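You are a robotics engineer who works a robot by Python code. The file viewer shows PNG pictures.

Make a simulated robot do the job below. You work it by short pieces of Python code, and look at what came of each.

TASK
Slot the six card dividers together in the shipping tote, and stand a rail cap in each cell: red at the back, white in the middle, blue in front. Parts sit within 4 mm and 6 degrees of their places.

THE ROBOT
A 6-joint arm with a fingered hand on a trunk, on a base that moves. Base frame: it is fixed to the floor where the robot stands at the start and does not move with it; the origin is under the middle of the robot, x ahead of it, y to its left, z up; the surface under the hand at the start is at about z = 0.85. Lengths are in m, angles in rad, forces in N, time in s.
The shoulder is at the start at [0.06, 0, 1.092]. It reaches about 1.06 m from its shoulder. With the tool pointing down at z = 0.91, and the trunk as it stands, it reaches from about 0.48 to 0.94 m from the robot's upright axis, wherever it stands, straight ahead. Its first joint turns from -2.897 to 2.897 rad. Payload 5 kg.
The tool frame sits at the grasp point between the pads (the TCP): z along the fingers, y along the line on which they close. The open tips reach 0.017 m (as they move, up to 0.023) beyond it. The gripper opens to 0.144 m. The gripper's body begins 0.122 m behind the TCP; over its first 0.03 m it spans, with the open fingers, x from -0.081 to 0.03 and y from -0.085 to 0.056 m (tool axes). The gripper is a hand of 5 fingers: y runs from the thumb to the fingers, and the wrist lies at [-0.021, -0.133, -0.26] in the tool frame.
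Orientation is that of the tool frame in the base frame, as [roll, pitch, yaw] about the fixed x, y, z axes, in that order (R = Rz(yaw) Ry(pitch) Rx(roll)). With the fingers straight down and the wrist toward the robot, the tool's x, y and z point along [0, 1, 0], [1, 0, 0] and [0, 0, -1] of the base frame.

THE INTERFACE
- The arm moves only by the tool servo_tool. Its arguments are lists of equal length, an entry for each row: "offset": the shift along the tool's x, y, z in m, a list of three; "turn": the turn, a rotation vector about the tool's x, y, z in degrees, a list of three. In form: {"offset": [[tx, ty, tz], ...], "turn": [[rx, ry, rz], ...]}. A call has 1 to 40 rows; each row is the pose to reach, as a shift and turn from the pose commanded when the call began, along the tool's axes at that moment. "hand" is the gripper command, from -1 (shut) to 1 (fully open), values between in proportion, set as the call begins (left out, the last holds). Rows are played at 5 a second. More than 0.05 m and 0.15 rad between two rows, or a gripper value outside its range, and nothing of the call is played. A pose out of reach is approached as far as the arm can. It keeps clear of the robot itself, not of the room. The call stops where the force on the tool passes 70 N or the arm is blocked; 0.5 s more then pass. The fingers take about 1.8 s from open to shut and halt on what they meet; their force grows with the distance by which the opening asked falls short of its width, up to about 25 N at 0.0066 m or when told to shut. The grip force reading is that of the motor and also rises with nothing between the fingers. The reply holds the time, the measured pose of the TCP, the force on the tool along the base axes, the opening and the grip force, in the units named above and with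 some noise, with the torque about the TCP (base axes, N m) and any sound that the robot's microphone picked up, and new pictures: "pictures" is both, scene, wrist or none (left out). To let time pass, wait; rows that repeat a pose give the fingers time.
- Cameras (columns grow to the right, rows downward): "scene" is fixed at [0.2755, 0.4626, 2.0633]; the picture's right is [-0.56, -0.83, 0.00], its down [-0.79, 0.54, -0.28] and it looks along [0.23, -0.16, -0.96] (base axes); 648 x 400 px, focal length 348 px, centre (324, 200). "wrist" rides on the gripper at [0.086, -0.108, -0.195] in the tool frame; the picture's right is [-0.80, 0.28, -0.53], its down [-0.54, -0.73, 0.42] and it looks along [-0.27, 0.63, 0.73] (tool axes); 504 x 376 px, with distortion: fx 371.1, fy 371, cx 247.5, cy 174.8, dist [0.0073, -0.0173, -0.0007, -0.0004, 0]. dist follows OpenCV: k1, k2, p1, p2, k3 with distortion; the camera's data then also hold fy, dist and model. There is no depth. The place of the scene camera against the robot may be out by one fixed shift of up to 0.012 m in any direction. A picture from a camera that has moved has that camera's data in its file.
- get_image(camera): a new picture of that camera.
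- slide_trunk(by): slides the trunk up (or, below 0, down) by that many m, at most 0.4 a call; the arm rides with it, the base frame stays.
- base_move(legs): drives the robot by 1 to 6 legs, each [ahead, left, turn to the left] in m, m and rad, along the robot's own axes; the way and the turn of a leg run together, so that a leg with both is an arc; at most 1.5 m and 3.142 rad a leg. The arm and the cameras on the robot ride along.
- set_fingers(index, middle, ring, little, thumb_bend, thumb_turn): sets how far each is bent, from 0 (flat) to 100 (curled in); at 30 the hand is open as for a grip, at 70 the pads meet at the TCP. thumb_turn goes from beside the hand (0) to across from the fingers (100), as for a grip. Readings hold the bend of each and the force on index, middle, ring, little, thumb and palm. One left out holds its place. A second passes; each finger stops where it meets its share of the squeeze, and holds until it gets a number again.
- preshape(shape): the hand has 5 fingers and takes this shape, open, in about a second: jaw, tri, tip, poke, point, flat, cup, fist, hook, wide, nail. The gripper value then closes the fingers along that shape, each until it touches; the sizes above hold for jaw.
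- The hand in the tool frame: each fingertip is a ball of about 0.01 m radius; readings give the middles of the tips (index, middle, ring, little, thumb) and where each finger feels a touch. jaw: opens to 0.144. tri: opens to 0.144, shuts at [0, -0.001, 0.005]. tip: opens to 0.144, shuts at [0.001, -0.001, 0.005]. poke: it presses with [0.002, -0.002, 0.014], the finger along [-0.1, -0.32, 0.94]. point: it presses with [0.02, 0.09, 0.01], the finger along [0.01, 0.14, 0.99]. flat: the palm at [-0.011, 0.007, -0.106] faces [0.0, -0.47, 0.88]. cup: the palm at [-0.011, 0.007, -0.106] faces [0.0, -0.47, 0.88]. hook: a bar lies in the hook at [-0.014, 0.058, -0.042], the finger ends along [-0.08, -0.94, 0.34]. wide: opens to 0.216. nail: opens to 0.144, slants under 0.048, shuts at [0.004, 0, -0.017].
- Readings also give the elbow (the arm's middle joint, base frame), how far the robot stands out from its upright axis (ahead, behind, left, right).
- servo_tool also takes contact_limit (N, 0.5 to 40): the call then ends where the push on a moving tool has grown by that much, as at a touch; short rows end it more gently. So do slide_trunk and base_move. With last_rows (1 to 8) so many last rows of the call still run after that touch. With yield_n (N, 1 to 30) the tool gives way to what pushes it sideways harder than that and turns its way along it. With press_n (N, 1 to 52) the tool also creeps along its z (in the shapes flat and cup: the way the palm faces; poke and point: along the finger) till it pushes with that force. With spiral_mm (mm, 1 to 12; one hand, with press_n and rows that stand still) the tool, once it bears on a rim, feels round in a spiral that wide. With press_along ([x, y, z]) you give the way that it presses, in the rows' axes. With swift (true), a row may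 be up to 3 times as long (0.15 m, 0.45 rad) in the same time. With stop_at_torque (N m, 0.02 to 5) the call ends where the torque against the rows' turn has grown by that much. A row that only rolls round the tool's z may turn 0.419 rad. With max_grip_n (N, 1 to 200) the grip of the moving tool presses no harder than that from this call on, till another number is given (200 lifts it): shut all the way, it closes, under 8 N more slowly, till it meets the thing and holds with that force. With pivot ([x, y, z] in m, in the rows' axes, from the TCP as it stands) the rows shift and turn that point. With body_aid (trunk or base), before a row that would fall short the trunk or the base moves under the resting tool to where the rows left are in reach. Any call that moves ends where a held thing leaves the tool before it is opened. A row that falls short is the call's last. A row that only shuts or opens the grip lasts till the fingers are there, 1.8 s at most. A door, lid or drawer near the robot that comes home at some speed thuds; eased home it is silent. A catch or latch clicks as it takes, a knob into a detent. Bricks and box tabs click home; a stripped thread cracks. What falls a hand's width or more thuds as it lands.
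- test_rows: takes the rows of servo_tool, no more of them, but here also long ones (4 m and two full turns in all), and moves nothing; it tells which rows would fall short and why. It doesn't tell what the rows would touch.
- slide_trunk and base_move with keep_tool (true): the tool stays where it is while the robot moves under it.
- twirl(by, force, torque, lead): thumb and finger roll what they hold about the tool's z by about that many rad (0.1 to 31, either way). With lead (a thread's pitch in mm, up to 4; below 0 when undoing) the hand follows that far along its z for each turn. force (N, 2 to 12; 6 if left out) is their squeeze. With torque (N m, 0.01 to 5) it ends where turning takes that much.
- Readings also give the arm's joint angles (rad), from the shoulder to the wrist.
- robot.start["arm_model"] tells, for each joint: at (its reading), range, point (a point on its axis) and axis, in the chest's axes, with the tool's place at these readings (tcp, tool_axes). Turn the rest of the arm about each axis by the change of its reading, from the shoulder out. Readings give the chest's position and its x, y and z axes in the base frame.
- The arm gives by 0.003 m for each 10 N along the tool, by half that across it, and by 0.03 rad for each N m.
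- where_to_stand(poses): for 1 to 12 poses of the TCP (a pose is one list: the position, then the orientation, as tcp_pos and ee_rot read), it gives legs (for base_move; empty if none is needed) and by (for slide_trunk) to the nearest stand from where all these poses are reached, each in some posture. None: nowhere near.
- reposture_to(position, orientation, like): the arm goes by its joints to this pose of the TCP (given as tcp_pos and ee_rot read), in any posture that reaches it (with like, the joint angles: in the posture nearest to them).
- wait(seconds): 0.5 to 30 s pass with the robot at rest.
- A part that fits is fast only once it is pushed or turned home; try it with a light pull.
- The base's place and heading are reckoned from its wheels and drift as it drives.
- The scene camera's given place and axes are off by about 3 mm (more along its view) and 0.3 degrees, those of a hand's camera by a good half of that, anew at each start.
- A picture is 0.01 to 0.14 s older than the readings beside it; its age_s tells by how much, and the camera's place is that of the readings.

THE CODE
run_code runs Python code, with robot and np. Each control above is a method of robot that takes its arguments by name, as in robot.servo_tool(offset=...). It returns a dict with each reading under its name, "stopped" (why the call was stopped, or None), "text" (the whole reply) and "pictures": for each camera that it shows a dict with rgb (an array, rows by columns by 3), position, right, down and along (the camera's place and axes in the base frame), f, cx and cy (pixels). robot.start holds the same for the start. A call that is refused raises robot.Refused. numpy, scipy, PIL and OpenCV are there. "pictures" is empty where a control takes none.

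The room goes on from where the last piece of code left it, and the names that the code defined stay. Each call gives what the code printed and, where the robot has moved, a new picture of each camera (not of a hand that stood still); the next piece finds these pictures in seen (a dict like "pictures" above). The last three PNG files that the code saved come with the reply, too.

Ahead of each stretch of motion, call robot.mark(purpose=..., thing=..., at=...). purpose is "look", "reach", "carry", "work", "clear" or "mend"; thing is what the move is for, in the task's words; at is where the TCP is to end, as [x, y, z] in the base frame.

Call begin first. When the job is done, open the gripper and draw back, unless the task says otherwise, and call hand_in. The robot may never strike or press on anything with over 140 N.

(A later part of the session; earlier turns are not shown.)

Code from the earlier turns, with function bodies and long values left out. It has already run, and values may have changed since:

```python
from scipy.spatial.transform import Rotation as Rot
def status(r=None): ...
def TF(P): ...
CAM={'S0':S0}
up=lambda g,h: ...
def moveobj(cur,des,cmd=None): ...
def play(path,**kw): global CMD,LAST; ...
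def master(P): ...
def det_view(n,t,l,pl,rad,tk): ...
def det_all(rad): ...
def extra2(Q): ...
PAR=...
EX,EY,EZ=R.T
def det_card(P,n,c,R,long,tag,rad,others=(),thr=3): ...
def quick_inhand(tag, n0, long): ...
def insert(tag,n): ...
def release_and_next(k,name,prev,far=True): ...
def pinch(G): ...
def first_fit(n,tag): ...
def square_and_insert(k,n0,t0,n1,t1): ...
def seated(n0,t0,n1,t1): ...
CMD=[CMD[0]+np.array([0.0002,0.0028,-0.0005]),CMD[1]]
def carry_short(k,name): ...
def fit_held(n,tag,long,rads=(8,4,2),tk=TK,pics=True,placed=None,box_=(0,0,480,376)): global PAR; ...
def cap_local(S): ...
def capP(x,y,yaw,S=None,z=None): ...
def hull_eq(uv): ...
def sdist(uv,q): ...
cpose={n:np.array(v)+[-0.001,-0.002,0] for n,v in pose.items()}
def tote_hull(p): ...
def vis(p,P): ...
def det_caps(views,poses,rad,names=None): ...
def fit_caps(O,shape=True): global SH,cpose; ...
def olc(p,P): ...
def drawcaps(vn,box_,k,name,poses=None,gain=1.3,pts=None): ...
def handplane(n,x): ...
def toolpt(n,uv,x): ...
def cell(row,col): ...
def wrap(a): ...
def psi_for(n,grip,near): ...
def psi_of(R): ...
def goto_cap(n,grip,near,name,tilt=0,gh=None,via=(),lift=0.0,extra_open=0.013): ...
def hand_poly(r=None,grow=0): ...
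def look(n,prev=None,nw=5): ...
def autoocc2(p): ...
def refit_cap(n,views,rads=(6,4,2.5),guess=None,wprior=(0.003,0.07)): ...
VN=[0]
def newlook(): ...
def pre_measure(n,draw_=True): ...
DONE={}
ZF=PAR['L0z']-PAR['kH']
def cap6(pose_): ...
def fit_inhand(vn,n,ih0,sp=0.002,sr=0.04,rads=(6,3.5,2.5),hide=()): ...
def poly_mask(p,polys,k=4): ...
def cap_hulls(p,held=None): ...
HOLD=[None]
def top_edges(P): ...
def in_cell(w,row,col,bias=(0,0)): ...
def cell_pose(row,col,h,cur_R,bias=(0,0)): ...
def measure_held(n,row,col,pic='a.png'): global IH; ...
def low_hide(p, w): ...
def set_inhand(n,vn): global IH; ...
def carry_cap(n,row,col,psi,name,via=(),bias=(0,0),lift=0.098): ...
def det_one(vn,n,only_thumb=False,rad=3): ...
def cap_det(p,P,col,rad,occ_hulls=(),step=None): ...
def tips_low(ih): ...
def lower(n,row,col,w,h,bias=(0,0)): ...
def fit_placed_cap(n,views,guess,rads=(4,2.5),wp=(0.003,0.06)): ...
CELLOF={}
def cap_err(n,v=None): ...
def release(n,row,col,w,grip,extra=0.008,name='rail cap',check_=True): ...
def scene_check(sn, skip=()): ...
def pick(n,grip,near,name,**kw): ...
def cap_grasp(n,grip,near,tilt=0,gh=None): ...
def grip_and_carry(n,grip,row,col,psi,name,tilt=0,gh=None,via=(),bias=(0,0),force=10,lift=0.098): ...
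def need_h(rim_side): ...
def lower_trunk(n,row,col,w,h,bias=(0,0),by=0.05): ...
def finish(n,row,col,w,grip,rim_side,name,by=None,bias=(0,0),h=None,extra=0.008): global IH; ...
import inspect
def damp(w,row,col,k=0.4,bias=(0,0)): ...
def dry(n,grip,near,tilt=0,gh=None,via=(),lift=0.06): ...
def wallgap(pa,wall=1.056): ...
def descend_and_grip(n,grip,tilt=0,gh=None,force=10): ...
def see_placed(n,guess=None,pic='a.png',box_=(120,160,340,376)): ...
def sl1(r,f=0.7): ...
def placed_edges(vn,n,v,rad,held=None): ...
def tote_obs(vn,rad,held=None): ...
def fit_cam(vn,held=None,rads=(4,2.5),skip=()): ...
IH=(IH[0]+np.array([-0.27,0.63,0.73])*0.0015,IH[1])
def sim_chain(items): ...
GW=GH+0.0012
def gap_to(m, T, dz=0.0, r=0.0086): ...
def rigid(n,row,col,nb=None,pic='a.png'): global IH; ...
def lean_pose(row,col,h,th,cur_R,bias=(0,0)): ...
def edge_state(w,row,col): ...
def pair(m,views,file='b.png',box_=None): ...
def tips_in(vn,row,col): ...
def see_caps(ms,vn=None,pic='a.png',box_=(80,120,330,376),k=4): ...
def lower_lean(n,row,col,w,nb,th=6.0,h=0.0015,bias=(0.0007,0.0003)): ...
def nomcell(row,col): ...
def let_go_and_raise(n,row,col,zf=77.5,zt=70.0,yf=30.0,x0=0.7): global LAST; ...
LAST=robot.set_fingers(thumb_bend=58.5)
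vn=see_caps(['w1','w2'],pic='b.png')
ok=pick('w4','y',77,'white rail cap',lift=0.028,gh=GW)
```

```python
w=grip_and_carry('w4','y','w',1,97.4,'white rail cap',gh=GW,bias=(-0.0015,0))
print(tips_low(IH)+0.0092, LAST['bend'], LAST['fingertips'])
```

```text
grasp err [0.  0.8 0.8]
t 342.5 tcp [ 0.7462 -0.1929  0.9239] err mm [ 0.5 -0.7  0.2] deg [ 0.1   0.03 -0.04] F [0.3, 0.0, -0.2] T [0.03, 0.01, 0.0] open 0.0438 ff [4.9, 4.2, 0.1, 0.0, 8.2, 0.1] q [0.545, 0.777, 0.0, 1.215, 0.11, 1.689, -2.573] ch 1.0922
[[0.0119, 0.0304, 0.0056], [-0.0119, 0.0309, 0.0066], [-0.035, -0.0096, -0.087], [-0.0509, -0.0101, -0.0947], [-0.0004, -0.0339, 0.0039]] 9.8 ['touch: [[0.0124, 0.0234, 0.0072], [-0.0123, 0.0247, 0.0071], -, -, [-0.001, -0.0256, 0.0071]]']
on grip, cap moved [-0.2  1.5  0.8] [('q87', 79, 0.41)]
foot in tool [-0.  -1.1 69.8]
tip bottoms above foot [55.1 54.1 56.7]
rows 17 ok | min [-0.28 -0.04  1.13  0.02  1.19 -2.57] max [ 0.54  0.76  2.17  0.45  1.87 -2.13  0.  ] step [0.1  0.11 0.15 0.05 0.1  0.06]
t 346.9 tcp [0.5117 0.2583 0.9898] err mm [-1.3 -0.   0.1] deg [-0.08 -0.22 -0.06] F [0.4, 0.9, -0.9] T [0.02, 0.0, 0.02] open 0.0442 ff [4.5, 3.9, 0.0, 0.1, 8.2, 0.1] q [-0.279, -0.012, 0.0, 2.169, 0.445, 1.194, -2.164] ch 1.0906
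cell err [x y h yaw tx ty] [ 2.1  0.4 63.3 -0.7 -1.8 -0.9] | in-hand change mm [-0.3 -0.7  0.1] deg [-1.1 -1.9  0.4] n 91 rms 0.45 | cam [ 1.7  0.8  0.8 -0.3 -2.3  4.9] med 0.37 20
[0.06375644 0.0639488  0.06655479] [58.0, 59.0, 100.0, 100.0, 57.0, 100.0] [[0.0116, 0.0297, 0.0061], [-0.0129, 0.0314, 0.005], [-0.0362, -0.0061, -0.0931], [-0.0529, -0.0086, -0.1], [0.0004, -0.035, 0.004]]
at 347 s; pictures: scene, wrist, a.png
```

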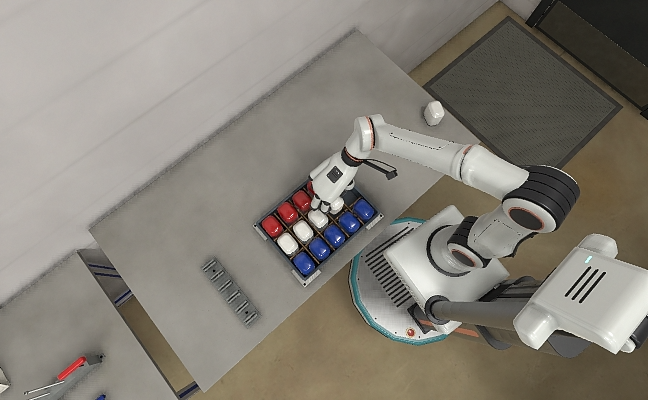

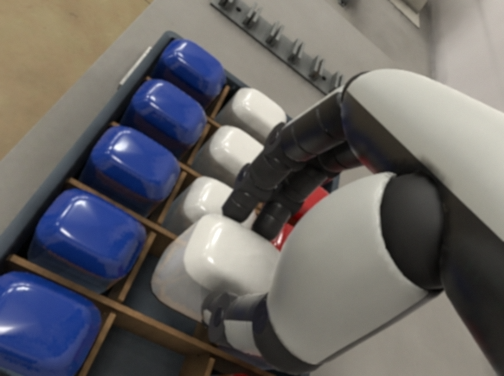

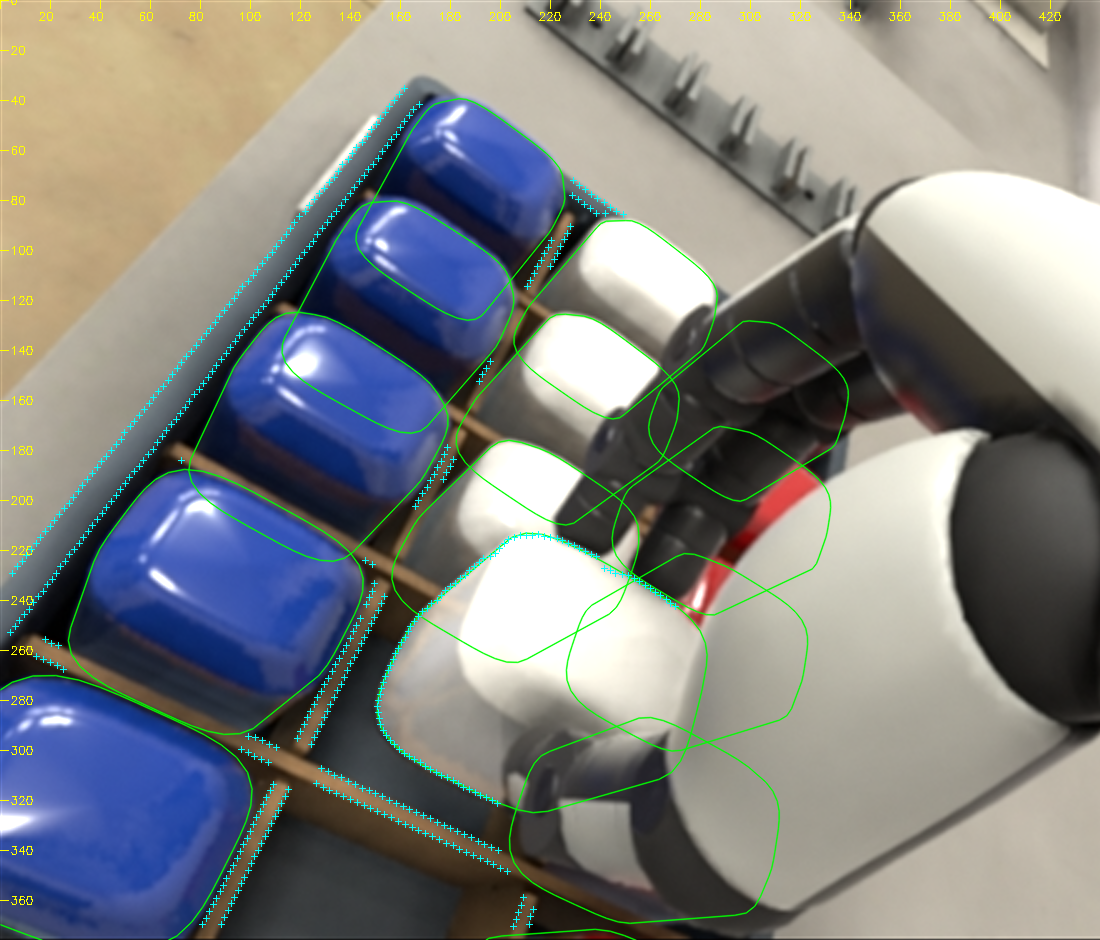

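```python
w=lower_lean('w4','w',1,w,'w1',h=0.001,bias=(0.0003,0.0))
```

```text
rows 6 ok | min [-0.27  0.03  2.15  0.43  1.18 -2.41] max [-0.2   0.13  2.22  0.6   1.21 -2.18  0.  ] step [0.02 0.03 0.02 0.05 0.01 0.07]
t 348.4 tcp [0.5126 0.2509 0.9288] err mm [-1.1 -0.3 -1. ] deg [0.09 0.11 0.02] F [-0.4, -0.2, 1.9] T [0.03, 0.04, 0.01] open 0.0442 ff [4.6, 4.0, 0.0, 0.0, 9.3, 0.0] q [-0.201, 0.136, 0.0, 2.215, 0.602, 1.178, -2.414] ch 1.0906
cell err [x y h yaw tx ty] [ 1.1 -2.6  2.7  0.1  0.2 -6. ] | in-hand change mm [ 0.1  0.2 -0.1] deg [ 0.2 -0.  -0.1] n 39 rms 0.19 | cam [ 2.5  0.3  1.7 -1.5 -1.4  5.3] med 0.32 20
rigid [ 1.2 -2.7  2.6  0.   0.2 -6.2] true-nominal tcp [ 2.3  1.1 -0.4] gap [9.7 8.1] ff [4.6, 4.0, 0.0, 0.0, 9.3, 0.0]
edge [ 1.1  0.6 -0.1  0.   0.2 -6.2]
at 348 s; pictures: scene, wrist, a.png
```

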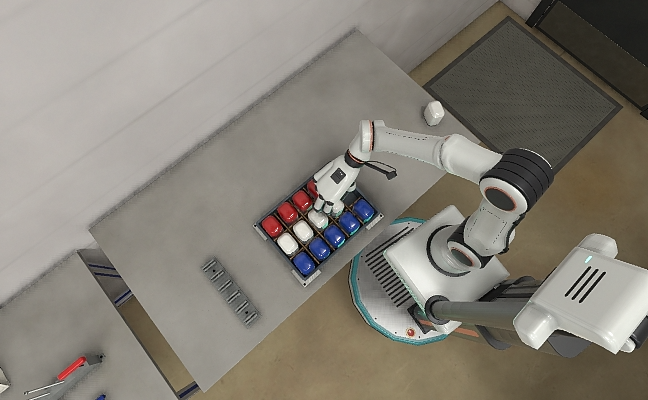

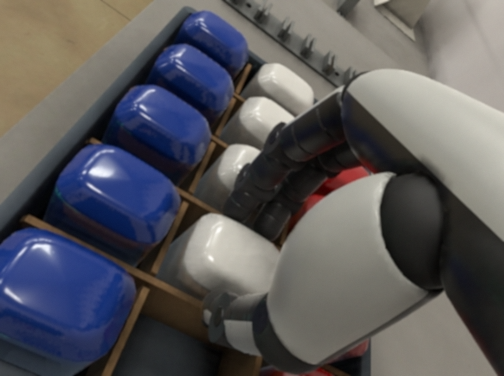

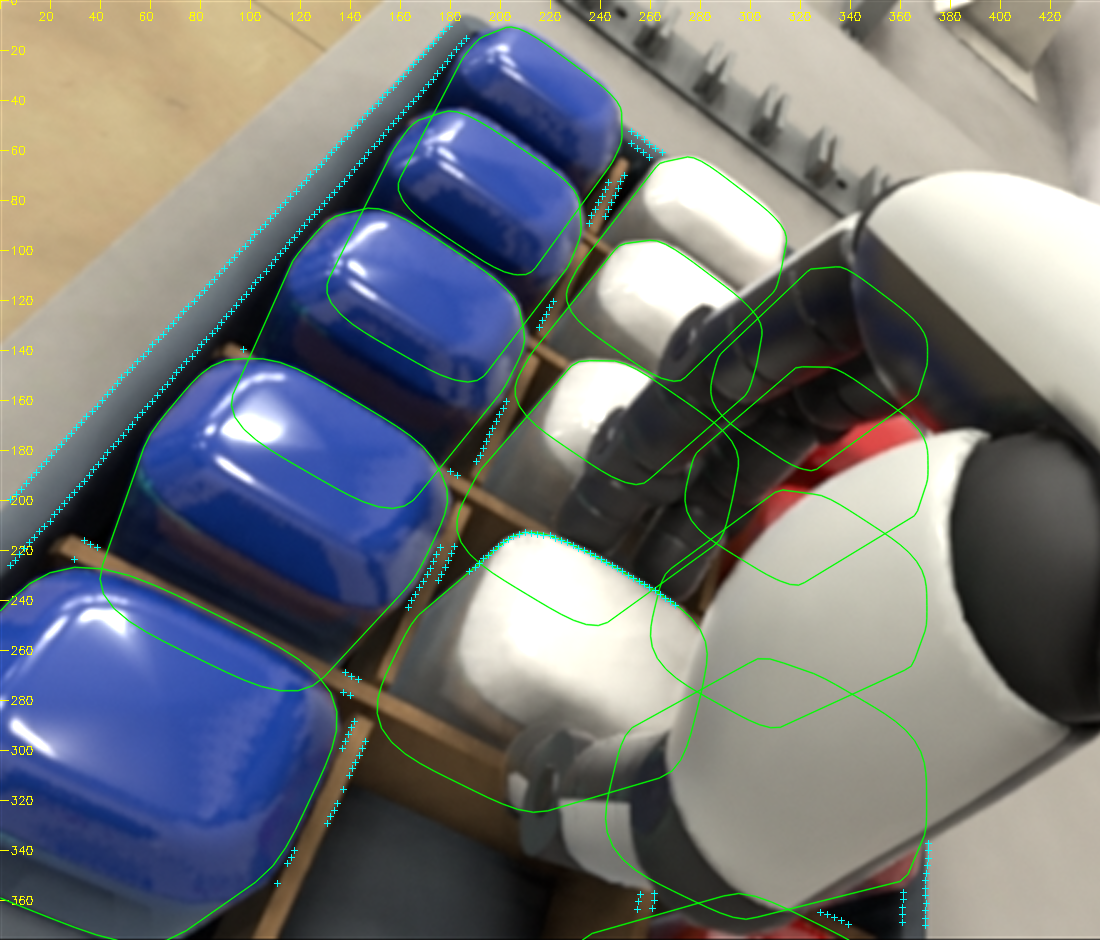

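```python
src=inspect.getsource(let_go_and_raise).replace("robot.set_fingers(thumb_bend=56)","robot.set_fingers(thumb_bend=TB[0])"); exec(src)
TB=[55.3]
vn=let_go_and_raise('w4','w',1)
```

```text
fingers [ 2.3 25.7 69.6] thumb [  1.3 -38.4  65.2]
extra tilt 2.5
t 350.4 tcp [0.5135 0.2544 0.9351] err mm [ 0.7 -0.9 -1.3] deg [-0.26 -0.34  0.12] F [-0.2, -0.7, 0.1] T [0.04, 0.01, -0.03] open 0.0533 ff [0.1, 0.0, 0.0, 0.0, 0.0, 0.1] q [-0.188, 0.133, 0.0, 2.218, 0.625, 1.21, -2.454] ch 1.0906
cam [ 2.4 -0.9  1.4 -0.2 -1.9  6. ] med 0.30 17 true-nominal [1.2 1.9 0.5]
w4 [ 1.2 -2.7  0.7] 33 rms 0.15 mean 0.00
[[ -9.8  29.3  76.7]
 [ 14.7  29.9  77.8]
 [  1.5 -37.1  69.8]] [59.0, 59.0, 100.0, 100.0, 56.0, 100.0]
at 350 s; pictures: scene, wrist, a.png
```

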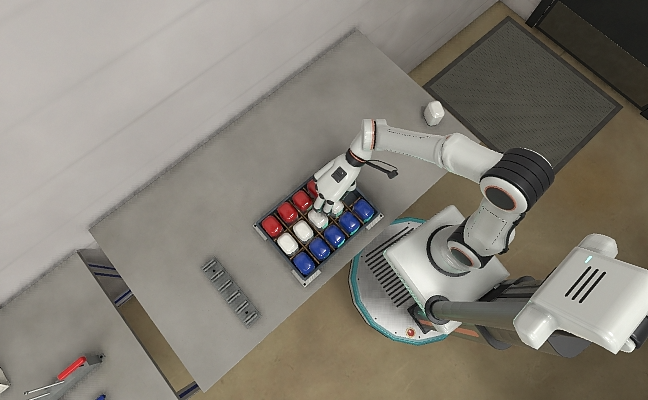

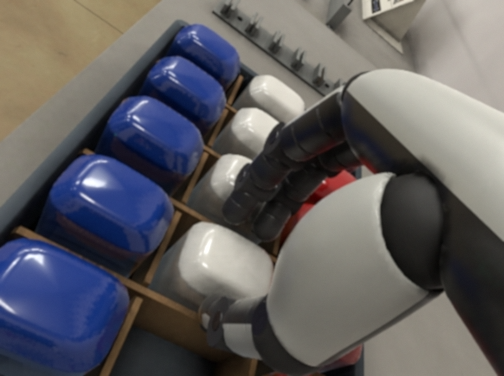

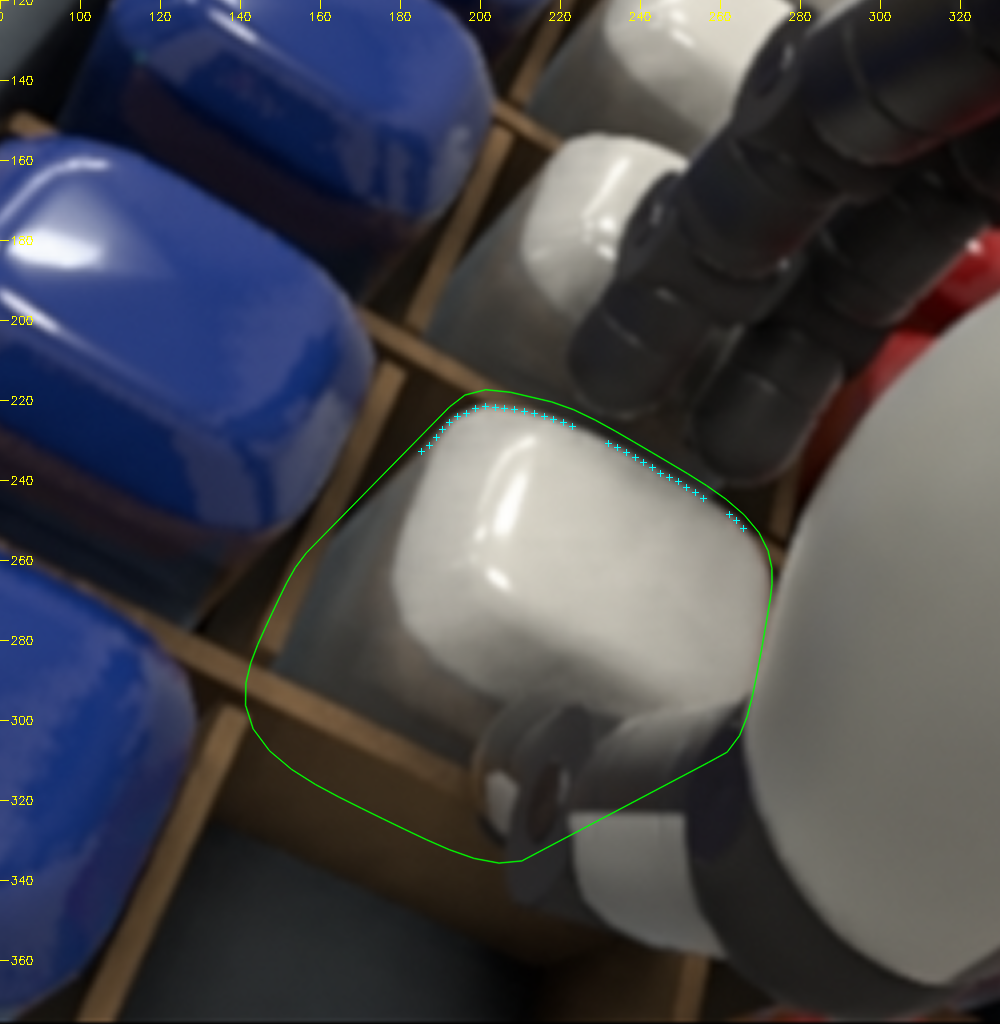

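```python
LAST=robot.set_fingers(thumb_bend=57.1); status()
DONE['w4']=DONE['w4']+np.r_[0.003*EY[:2],0]
vn=see_caps(['w4']); print(tips_in(vn,'w',1),LAST['bend'])
```

```text
t 351.4 tcp [0.5134 0.2542 0.9351] err mm [ 0.6 -1.1 -1.3] deg [-0.26 -0.34  0.12] F [-0.4, -0.5, -0.6] T [0.01, -0.01, 0.01] open 0.0516 ff [0.1, 0.0, 0.1, 0.0, 0.1, 0.0] q [-0.188, 0.133, 0.0, 2.218, 0.625, 1.21, -2.454] ch 1.0906
cam [ 2.3 -0.9  1.4 -0.  -2.2  6.3] med 0.30 17 true-nominal [1.  1.9 0.4]
w4 [ 1.1 -1.8  0.3] 26 rms 0.22 mean -0.01
[[-10.1  29.2  76.6]
 [ 14.4  29.8  77.7]
 [  1.3 -34.7  69.7]] [59.0, 59.0, 100.0, 100.0, 57.0, 100.0]
at 351 s; pictures: scene, wrist, a.png
```

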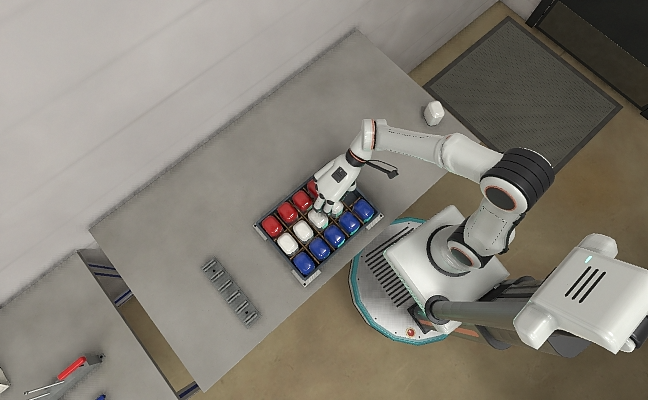

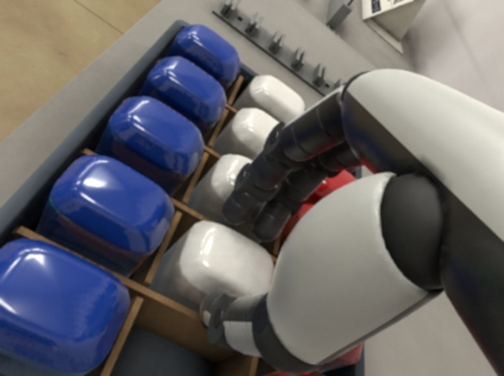

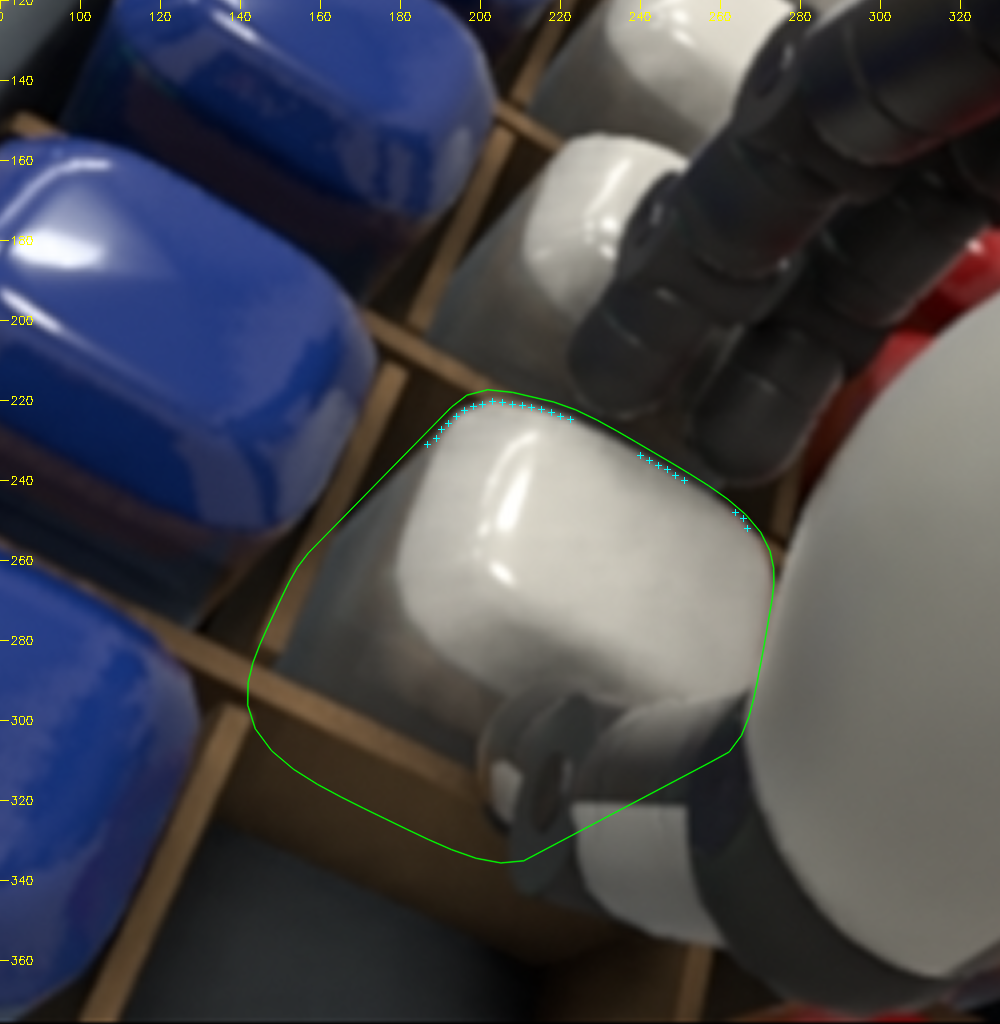

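```python
LAST=robot.set_fingers(thumb_bend=58.4); status()
DONE['w4']=DONE['w4']+np.r_[0.002*EY[:2],0]
vn=see_caps(['w4']); print(tips_in(vn,'w',1),LAST['bend'])
```

```text
t 352.3 tcp [0.5134 0.2542 0.9351] err mm [ 0.6 -1.1 -1.3] deg [-0.26 -0.34  0.12] F [0.1, -1.0, -0.3] T [0.02, -0.01, 0.03] open 0.0499 ff [0.0, 0.0, 0.1, 0.1, 0.1, 0.1] q [-0.188, 0.133, 0.0, 2.218, 0.625, 1.21, -2.454] ch 1.0906
cam [ 2.2 -1.   1.5  0.  -1.9  5.9] med 0.34 17 true-nominal [1.  2.1 0.3]
w4 [ 1.  -0.3  0.5] 17 rms 0.21 mean 0.01
[[-10.1  29.3  76.5]
 [ 14.3  29.9  77.7]
 [  0.7 -33.7  70.6]] [59.0, 59.0, 100.0, 100.0, 58.0, 100.0]
at 352 s; pictures: scene, wrist, a.png
```

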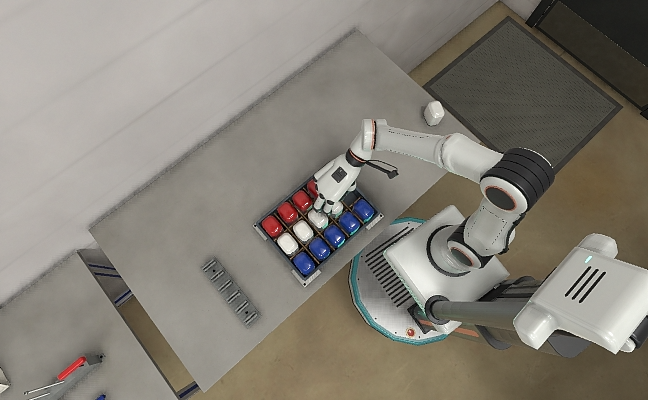

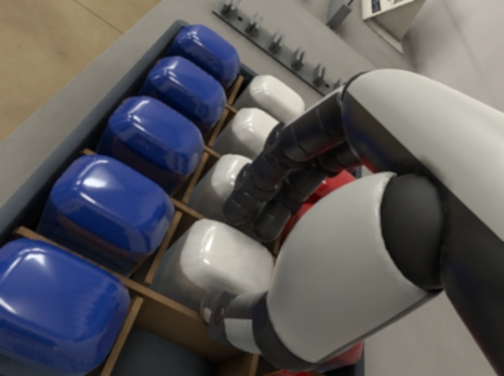

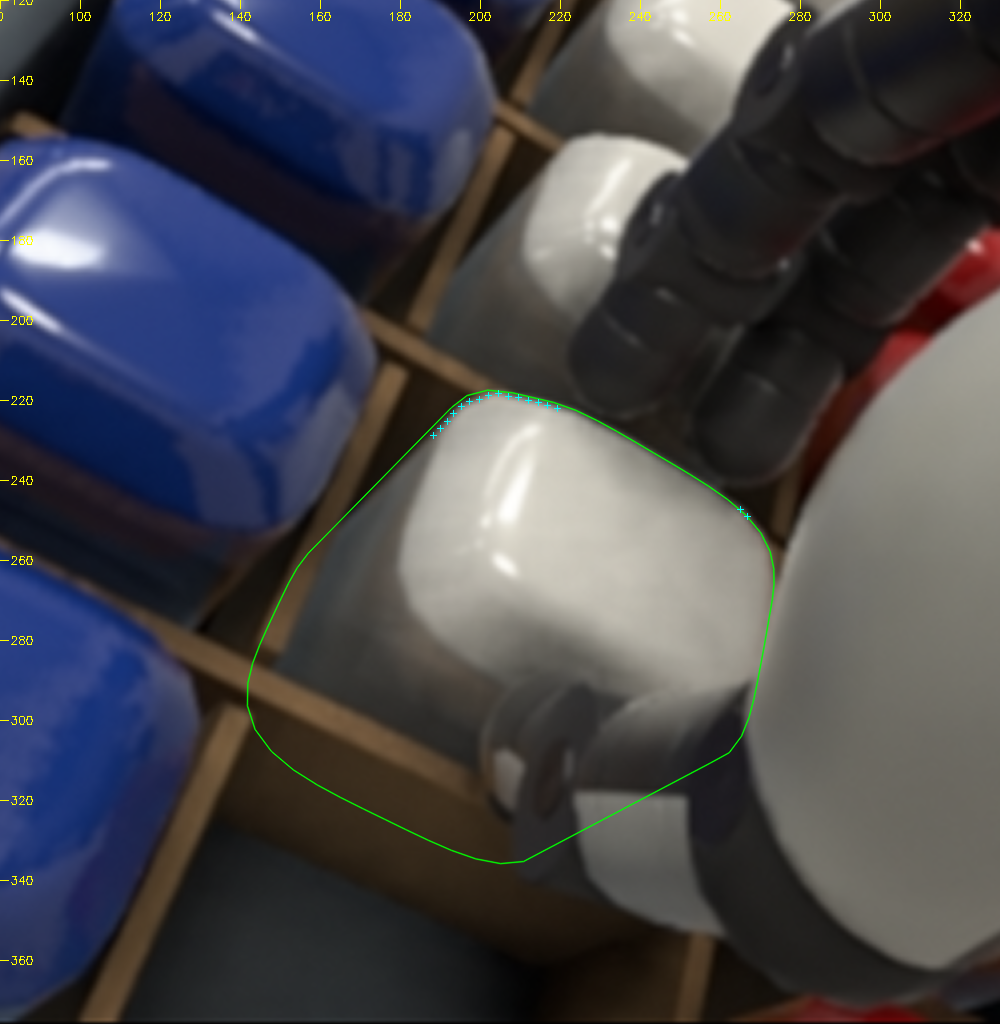

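```python
robot.mark(purpose='clear',thing='white rail cap',at=up(CMD,0.025)[0].tolist())
play([(CMD[0]+[0,0,0.010],CMD[1]),(CMD[0]+[0,0,0.025],CMD[1])]); status()
vn=see_caps(['w4','w1'],pic='b.png')
ok=pick('w5','y',74,'white rail cap',lift=0.028,gh=GW); print(ok)
```

```text
t 353.2 tcp [0.5128 0.2539 0.9604] err mm [-0.  -1.4 -1. ] deg [-0.15 -0.33  0.12] F [-0.8, 0.0, 0.4] T [0.0, -0.02, -0.02] open 0.0498 ff [0.0, 0.0, 0.0, 0.0, 0.0, 0.1] q [-0.187, 0.084, 0.0, 2.203, 0.579, 1.257, -2.41] ch 1.0906
cam [ 2.6 -0.1  1.3 -0.7 -2.1  4.5] med 0.26 16 true-nominal [1.9 1.2 0.2]
w4 [ 1.4 -0.5 -0.3] 48 rms 0.53 mean 0.11
w1 [ 0.7  0.9 -2.1] 18 rms 0.34 mean 0.09
rows 16 ok | min [-0.18  0.02  1.52  0.    1.29 -2.79] max [ 0.78  0.54  2.19  0.55  1.79 -2.38  0.  ] step [0.1  0.07 0.1  0.05 0.05 0.05]
t 357.4 tcp [ 0.6041 -0.2682  0.9561] err mm [ 1.3 -1.6 -0.1] deg [ 0.21 -0.24  0.16] F [0.5, 0.2, -0.2] T [0.01, 0.01, -0.04] open 0.063 ff [0.0, 0.0, 0.0, 0.0, 0.0, 0.0] q [0.78, 0.536, 0.0, 1.527, 0.024, 1.745, -2.796] ch 1.0912
w5 shift mm [-1.1 -0.5] deg -2.2 [('q94', 95, 0.57), ('q94_s', 50, 0.45)]
doubt: [] | placed by scene:  b3[0.3 0.5 1. ] b1[-0.7 -1.   2. ] b4[-0.4 -1.7  1.8] r3[ 0.2 -0.5 -0. ] r1[0.4 0.7 2.7] r2[-1.4  1.5  1.3] w3[0.4 0.  0.5] r4[-1.3  1.   5.7] b5[-1.3  0.1  3.9] r5[ 1.  -1.1  2.3] b2[ 0.4 -2.7  1.7] w2[-1.5  1.  -2.2] w1[-0.4  0.7 -0.9] w4[ 0.5 -0.2  0.7]
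True
at 357 s; pictures: scene, wrist, b.png, a.png
```

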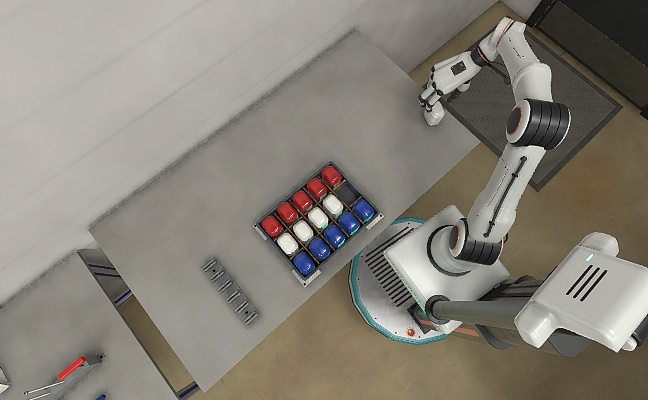

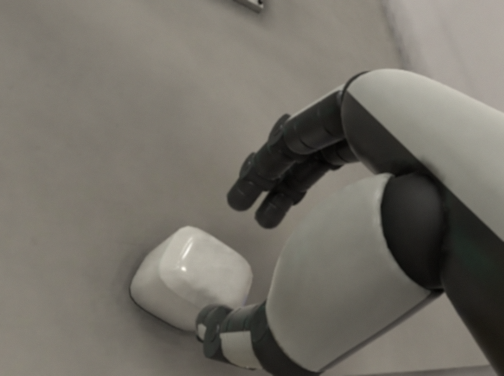

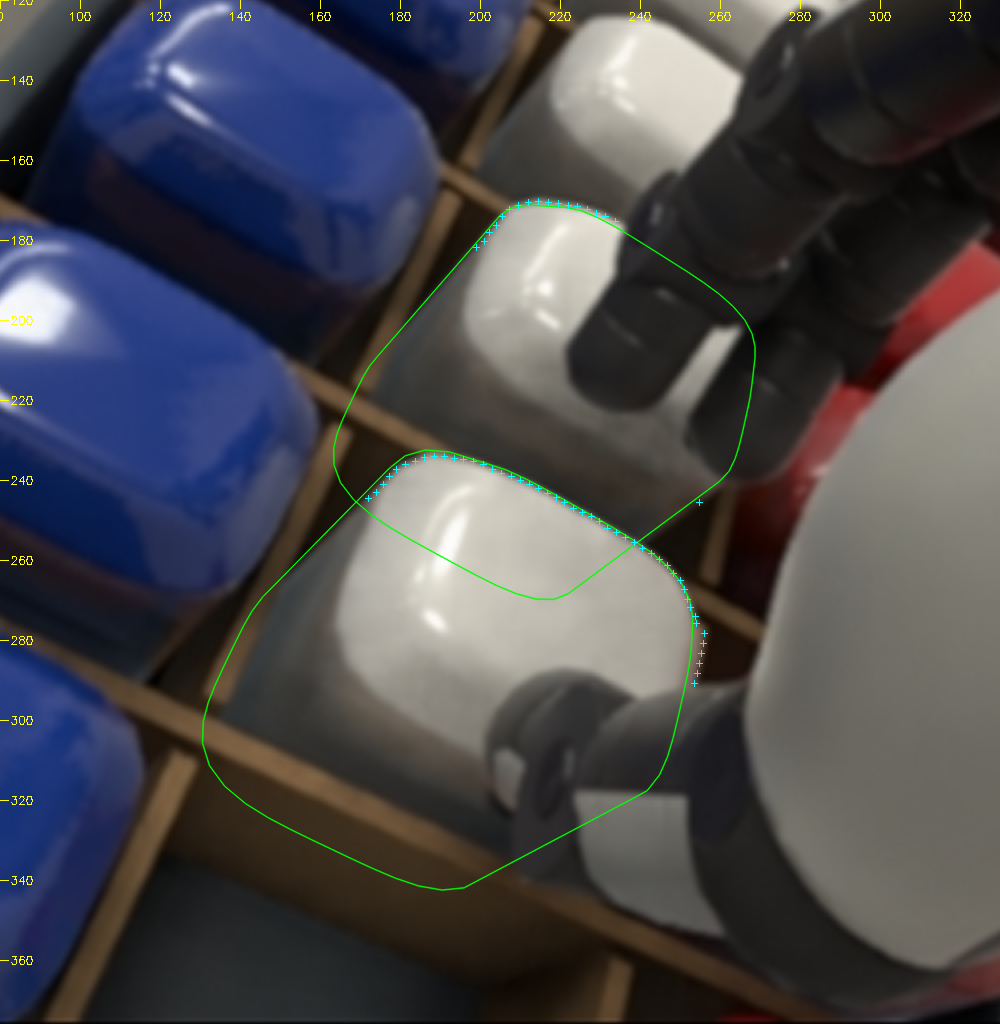

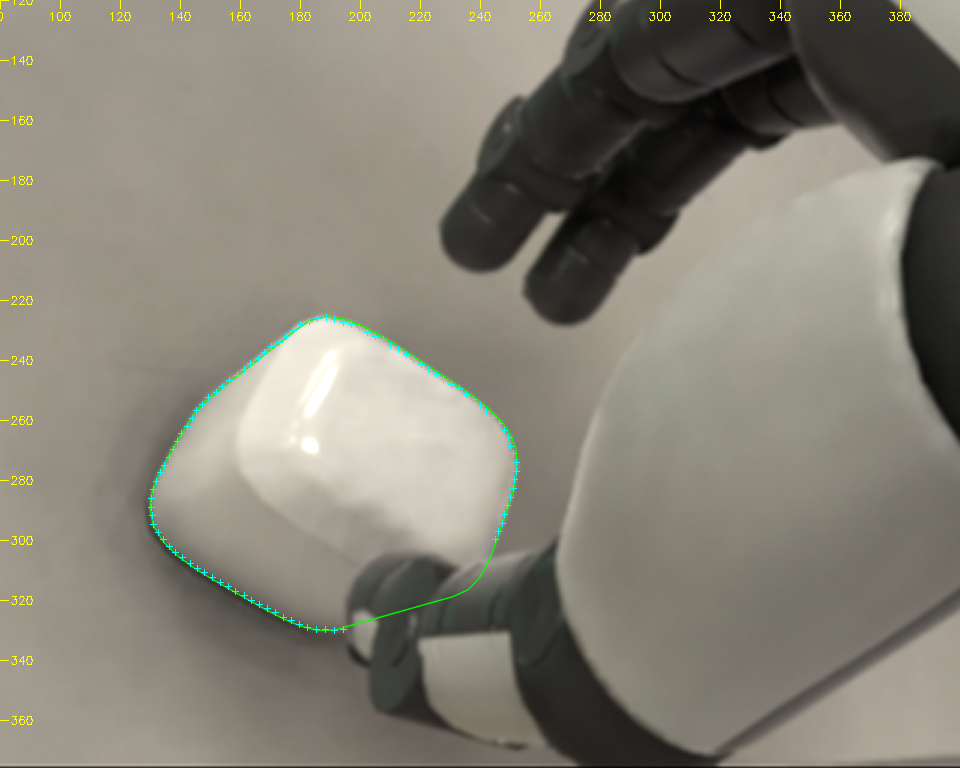

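```python
w=grip_and_carry('w5','y','w',0,97.4,'white rail cap',gh=GW,bias=(-0.002,0))
print(tips_low(IH)+0.0092, LAST['bend'], LAST['fingertips'])
```

```text
grasp err [-0.8  1.2  0.3]
t 360.2 tcp [ 0.6005 -0.2676  0.9226] err mm [ 0.7 -1.3 -0.6] deg [ 0.14 -0.23  0.17] F [-0.1, 0.6, -0.6] T [0.02, -0.03, 0.0] open 0.0442 ff [5.2, 4.2, 0.0, 0.0, 9.3, 0.0] q [0.791, 0.557, 0.0, 1.581, 0.089, 1.644, -2.768] ch 1.0912
[[0.0128, 0.0295, 0.005], [-0.0112, 0.0308, 0.0041], [-0.0344, -0.0086, -0.0873], [-0.0507, -0.0088, -0.0947], [0.0003, -0.0345, 0.004]] 10.7 ['touch: [[0.012, 0.0225, 0.0072], [-0.0115, 0.0233, 0.0075], -, -, [-0.0003, -0.0265, 0.0064]]']
on grip, cap moved [-0.5 -0.3  1.3] [('q95', 78, 0.72)]
foot in tool [ 0.2 -1.8 68.7]
tip bottoms above foot [54.5 55.5 55.3]
rows 16 ok | min [-0.11 -0.07  1.51 -0.01  1.3  -2.76] max [ 0.79  0.54  2.19  0.38  1.84 -2.29  0.  ] step [0.11 0.09 0.11 0.05 0.1  0.07]
t 364.5 tcp [0.5226 0.1904 0.9876] err mm [ 1.7 -2.  -0.9] deg [ 0.29 -0.11  0.13] F [0.0, 0.9, -0.2] T [0.04, -0.02, 0.0] open 0.0421 ff [4.5, 4.6, 0.1, 0.1, 8.7, 0.1] q [-0.101, -0.024, 0.0, 2.192, 0.384, 1.304, -2.334] ch 1.0912
cell err [x y h yaw tx ty] [ 0.9 -0.3 62.4 -1.1 -0.6 -2. ] | in-hand change mm [ 0.4 -0.5  0.5] deg [-1.9 -0.5  0.9] n 91 rms 0.51 | cam [ 1.1 -1.7  0.3 -3.8 -0.4  2.8] med 0.28 14
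[0.06275553 0.06401379 0.06604022] [58.0, 58.0, 100.0, 100.0, 58.0, 100.0] [[0.0121, 0.0315, 0.0055], [-0.0112, 0.0308, 0.0041], [-0.036, -0.0067, -0.0937], [-0.0524, -0.007, -0.0998], [0.0007, -0.0344, 0.0041]]
at 365 s; pictures: scene, wrist, a.png
```

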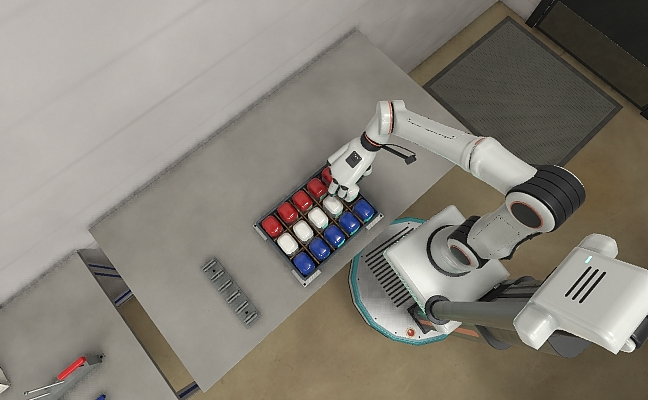

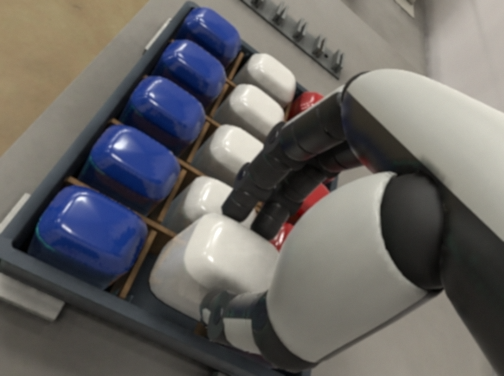

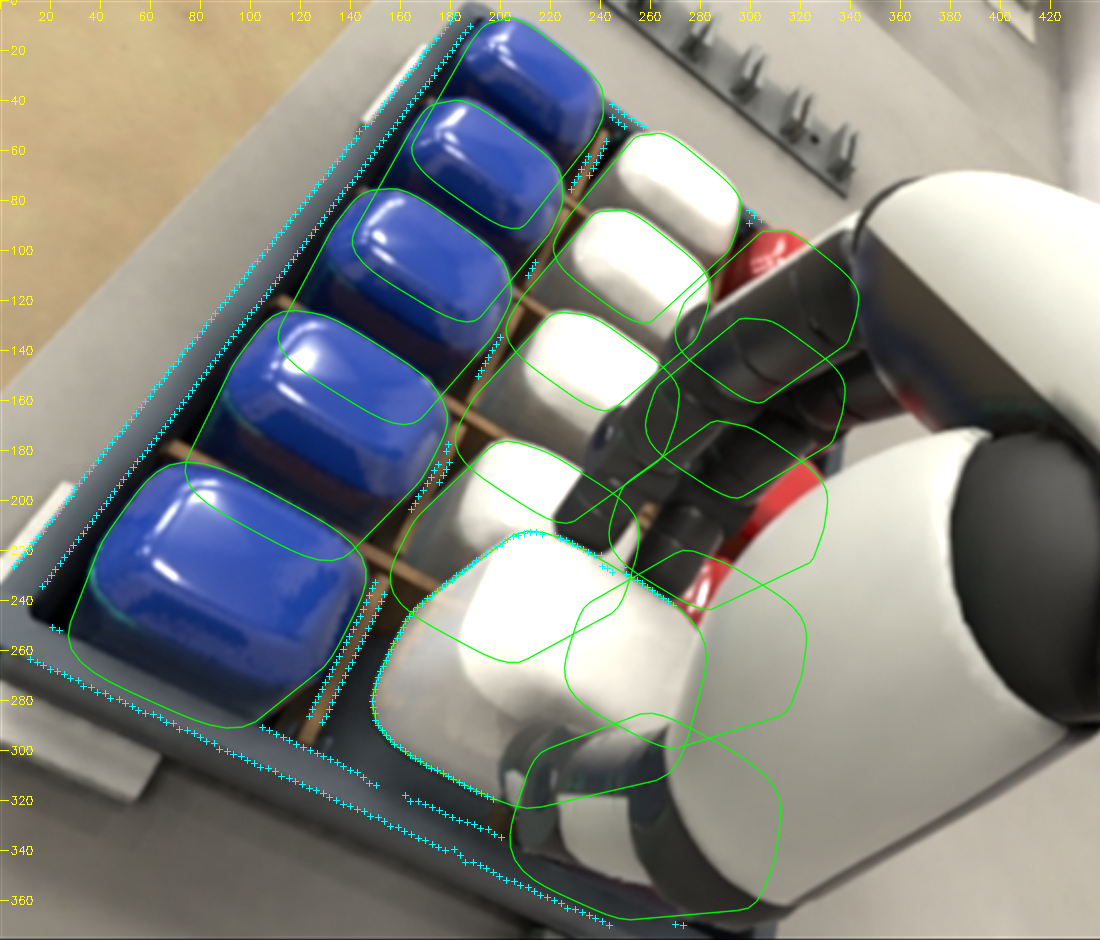

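```python
w=lower_lean('w5','w',0,w,'w4',th=5.8,h=0.0025,bias=(0.0003,-0.0002))
print(tips_in('q%d'%VN[0],'w',0),LAST['bend'])
```

```text
rows 6 ok | min [-0.13 -0.    2.18  0.36  1.25 -2.51] max [-0.05  0.11  2.24  0.5   1.28 -2.31  0.  ] step [0.02 0.03 0.02 0.04 0.01 0.06]
t 366.0 tcp [0.5229 0.1863 0.93  ] err mm [ 1.4 -0.4 -1.1] deg [-0.15 -0.21 -0.32] F [-0.4, -0.1, -0.7] T [-0.01, 0.02, 0.02] open 0.0421 ff [4.4, 4.9, 0.0, 0.0, 8.6, 0.0] q [-0.054, 0.103, 0.0, 2.238, 0.506, 1.239, -2.512] ch 1.0912
cell err [x y h yaw tx ty] [ 0.5 -2.6  4.4 -0.3  0.2 -5.4] | in-hand change mm [0.2 0.  0. ] deg [ 0.1  0.2 -0.1] n 38 rms 0.17 | cam [ 2.  -0.9  1.1 -2.5 -0.4  3.9] med 0.31 14
rigid [ 0.9 -2.6  4.4 -0.3 -0.1 -5.4] true-nominal tcp [1.5 1.3 0.4] gap [6.  7.5] ff [4.4, 4.9, 0.0, 0.0, 8.6, 0.0]
edge [ 0.8  0.4  2.1 -0.3 -0.1 -5.4]
[[-10.3  28.   70.1]
 [ 13.   26.9  71.3]
 [  0.1 -38.   67.1]] [58.0, 58.0, 100.0, 100.0, 58.0, 100.0]
at 366 s; pictures: scene, wrist, a.png
```

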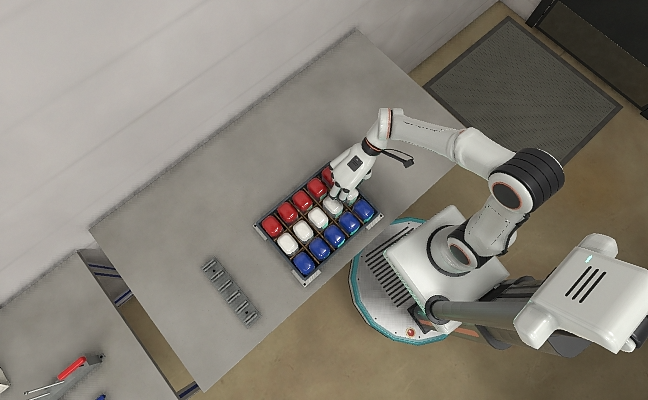

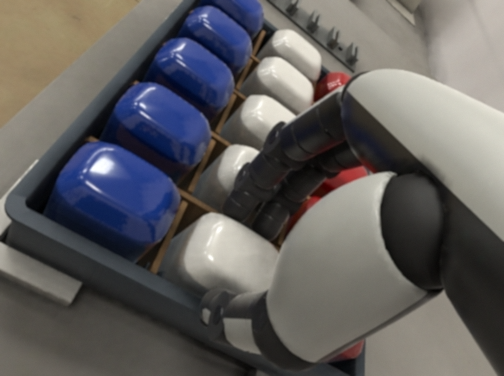

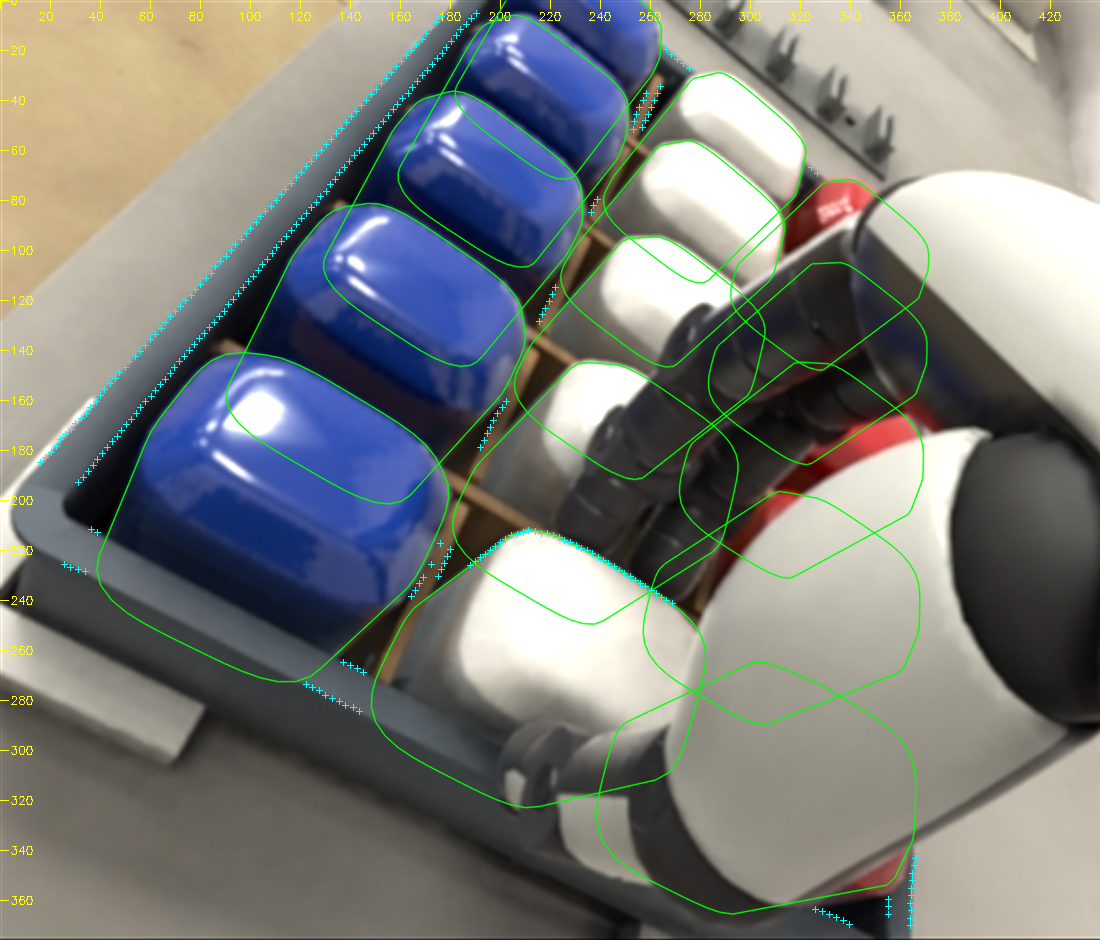

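```python
TB=[56.0]
vn=let_go_and_raise('w5','w',0)
```

```text
fingers [ 1.3 27.4 70.7] thumb [  0.1 -38.   67.1]
extra tilt 3.1
t 367.7 tcp [0.5233 0.1878 0.9354] err mm [ 1.8 -1.3 -0.8] deg [-0.01 -0.27 -0.35] F [0.0, -1.3, 0.5] T [-0.01, -0.03, -0.04] open 0.054 ff [0.0, 0.0, 0.1, 0.0, 0.0, 0.0] q [-0.024, 0.115, 0.0, 2.234, 0.527, 1.295, -2.576] ch 1.0912
cam [ 1.9 -0.3  1.1 -1.9 -2.4  3.6] med 0.30 13 true-nominal [ 1.2  0.8 -0. ]
w5 [ 1.2 -4.  -1. ] 35 rms 0.23 mean -0.01
[[-10.7  29.3  76.3]
 [ 14.   28.9  76.7]
 [  1.7 -37.6  69.8]] [58.0, 58.0, 100.0, 100.0, 57.0, 100.0]
at 368 s; pictures: scene, wrist, a.png
```

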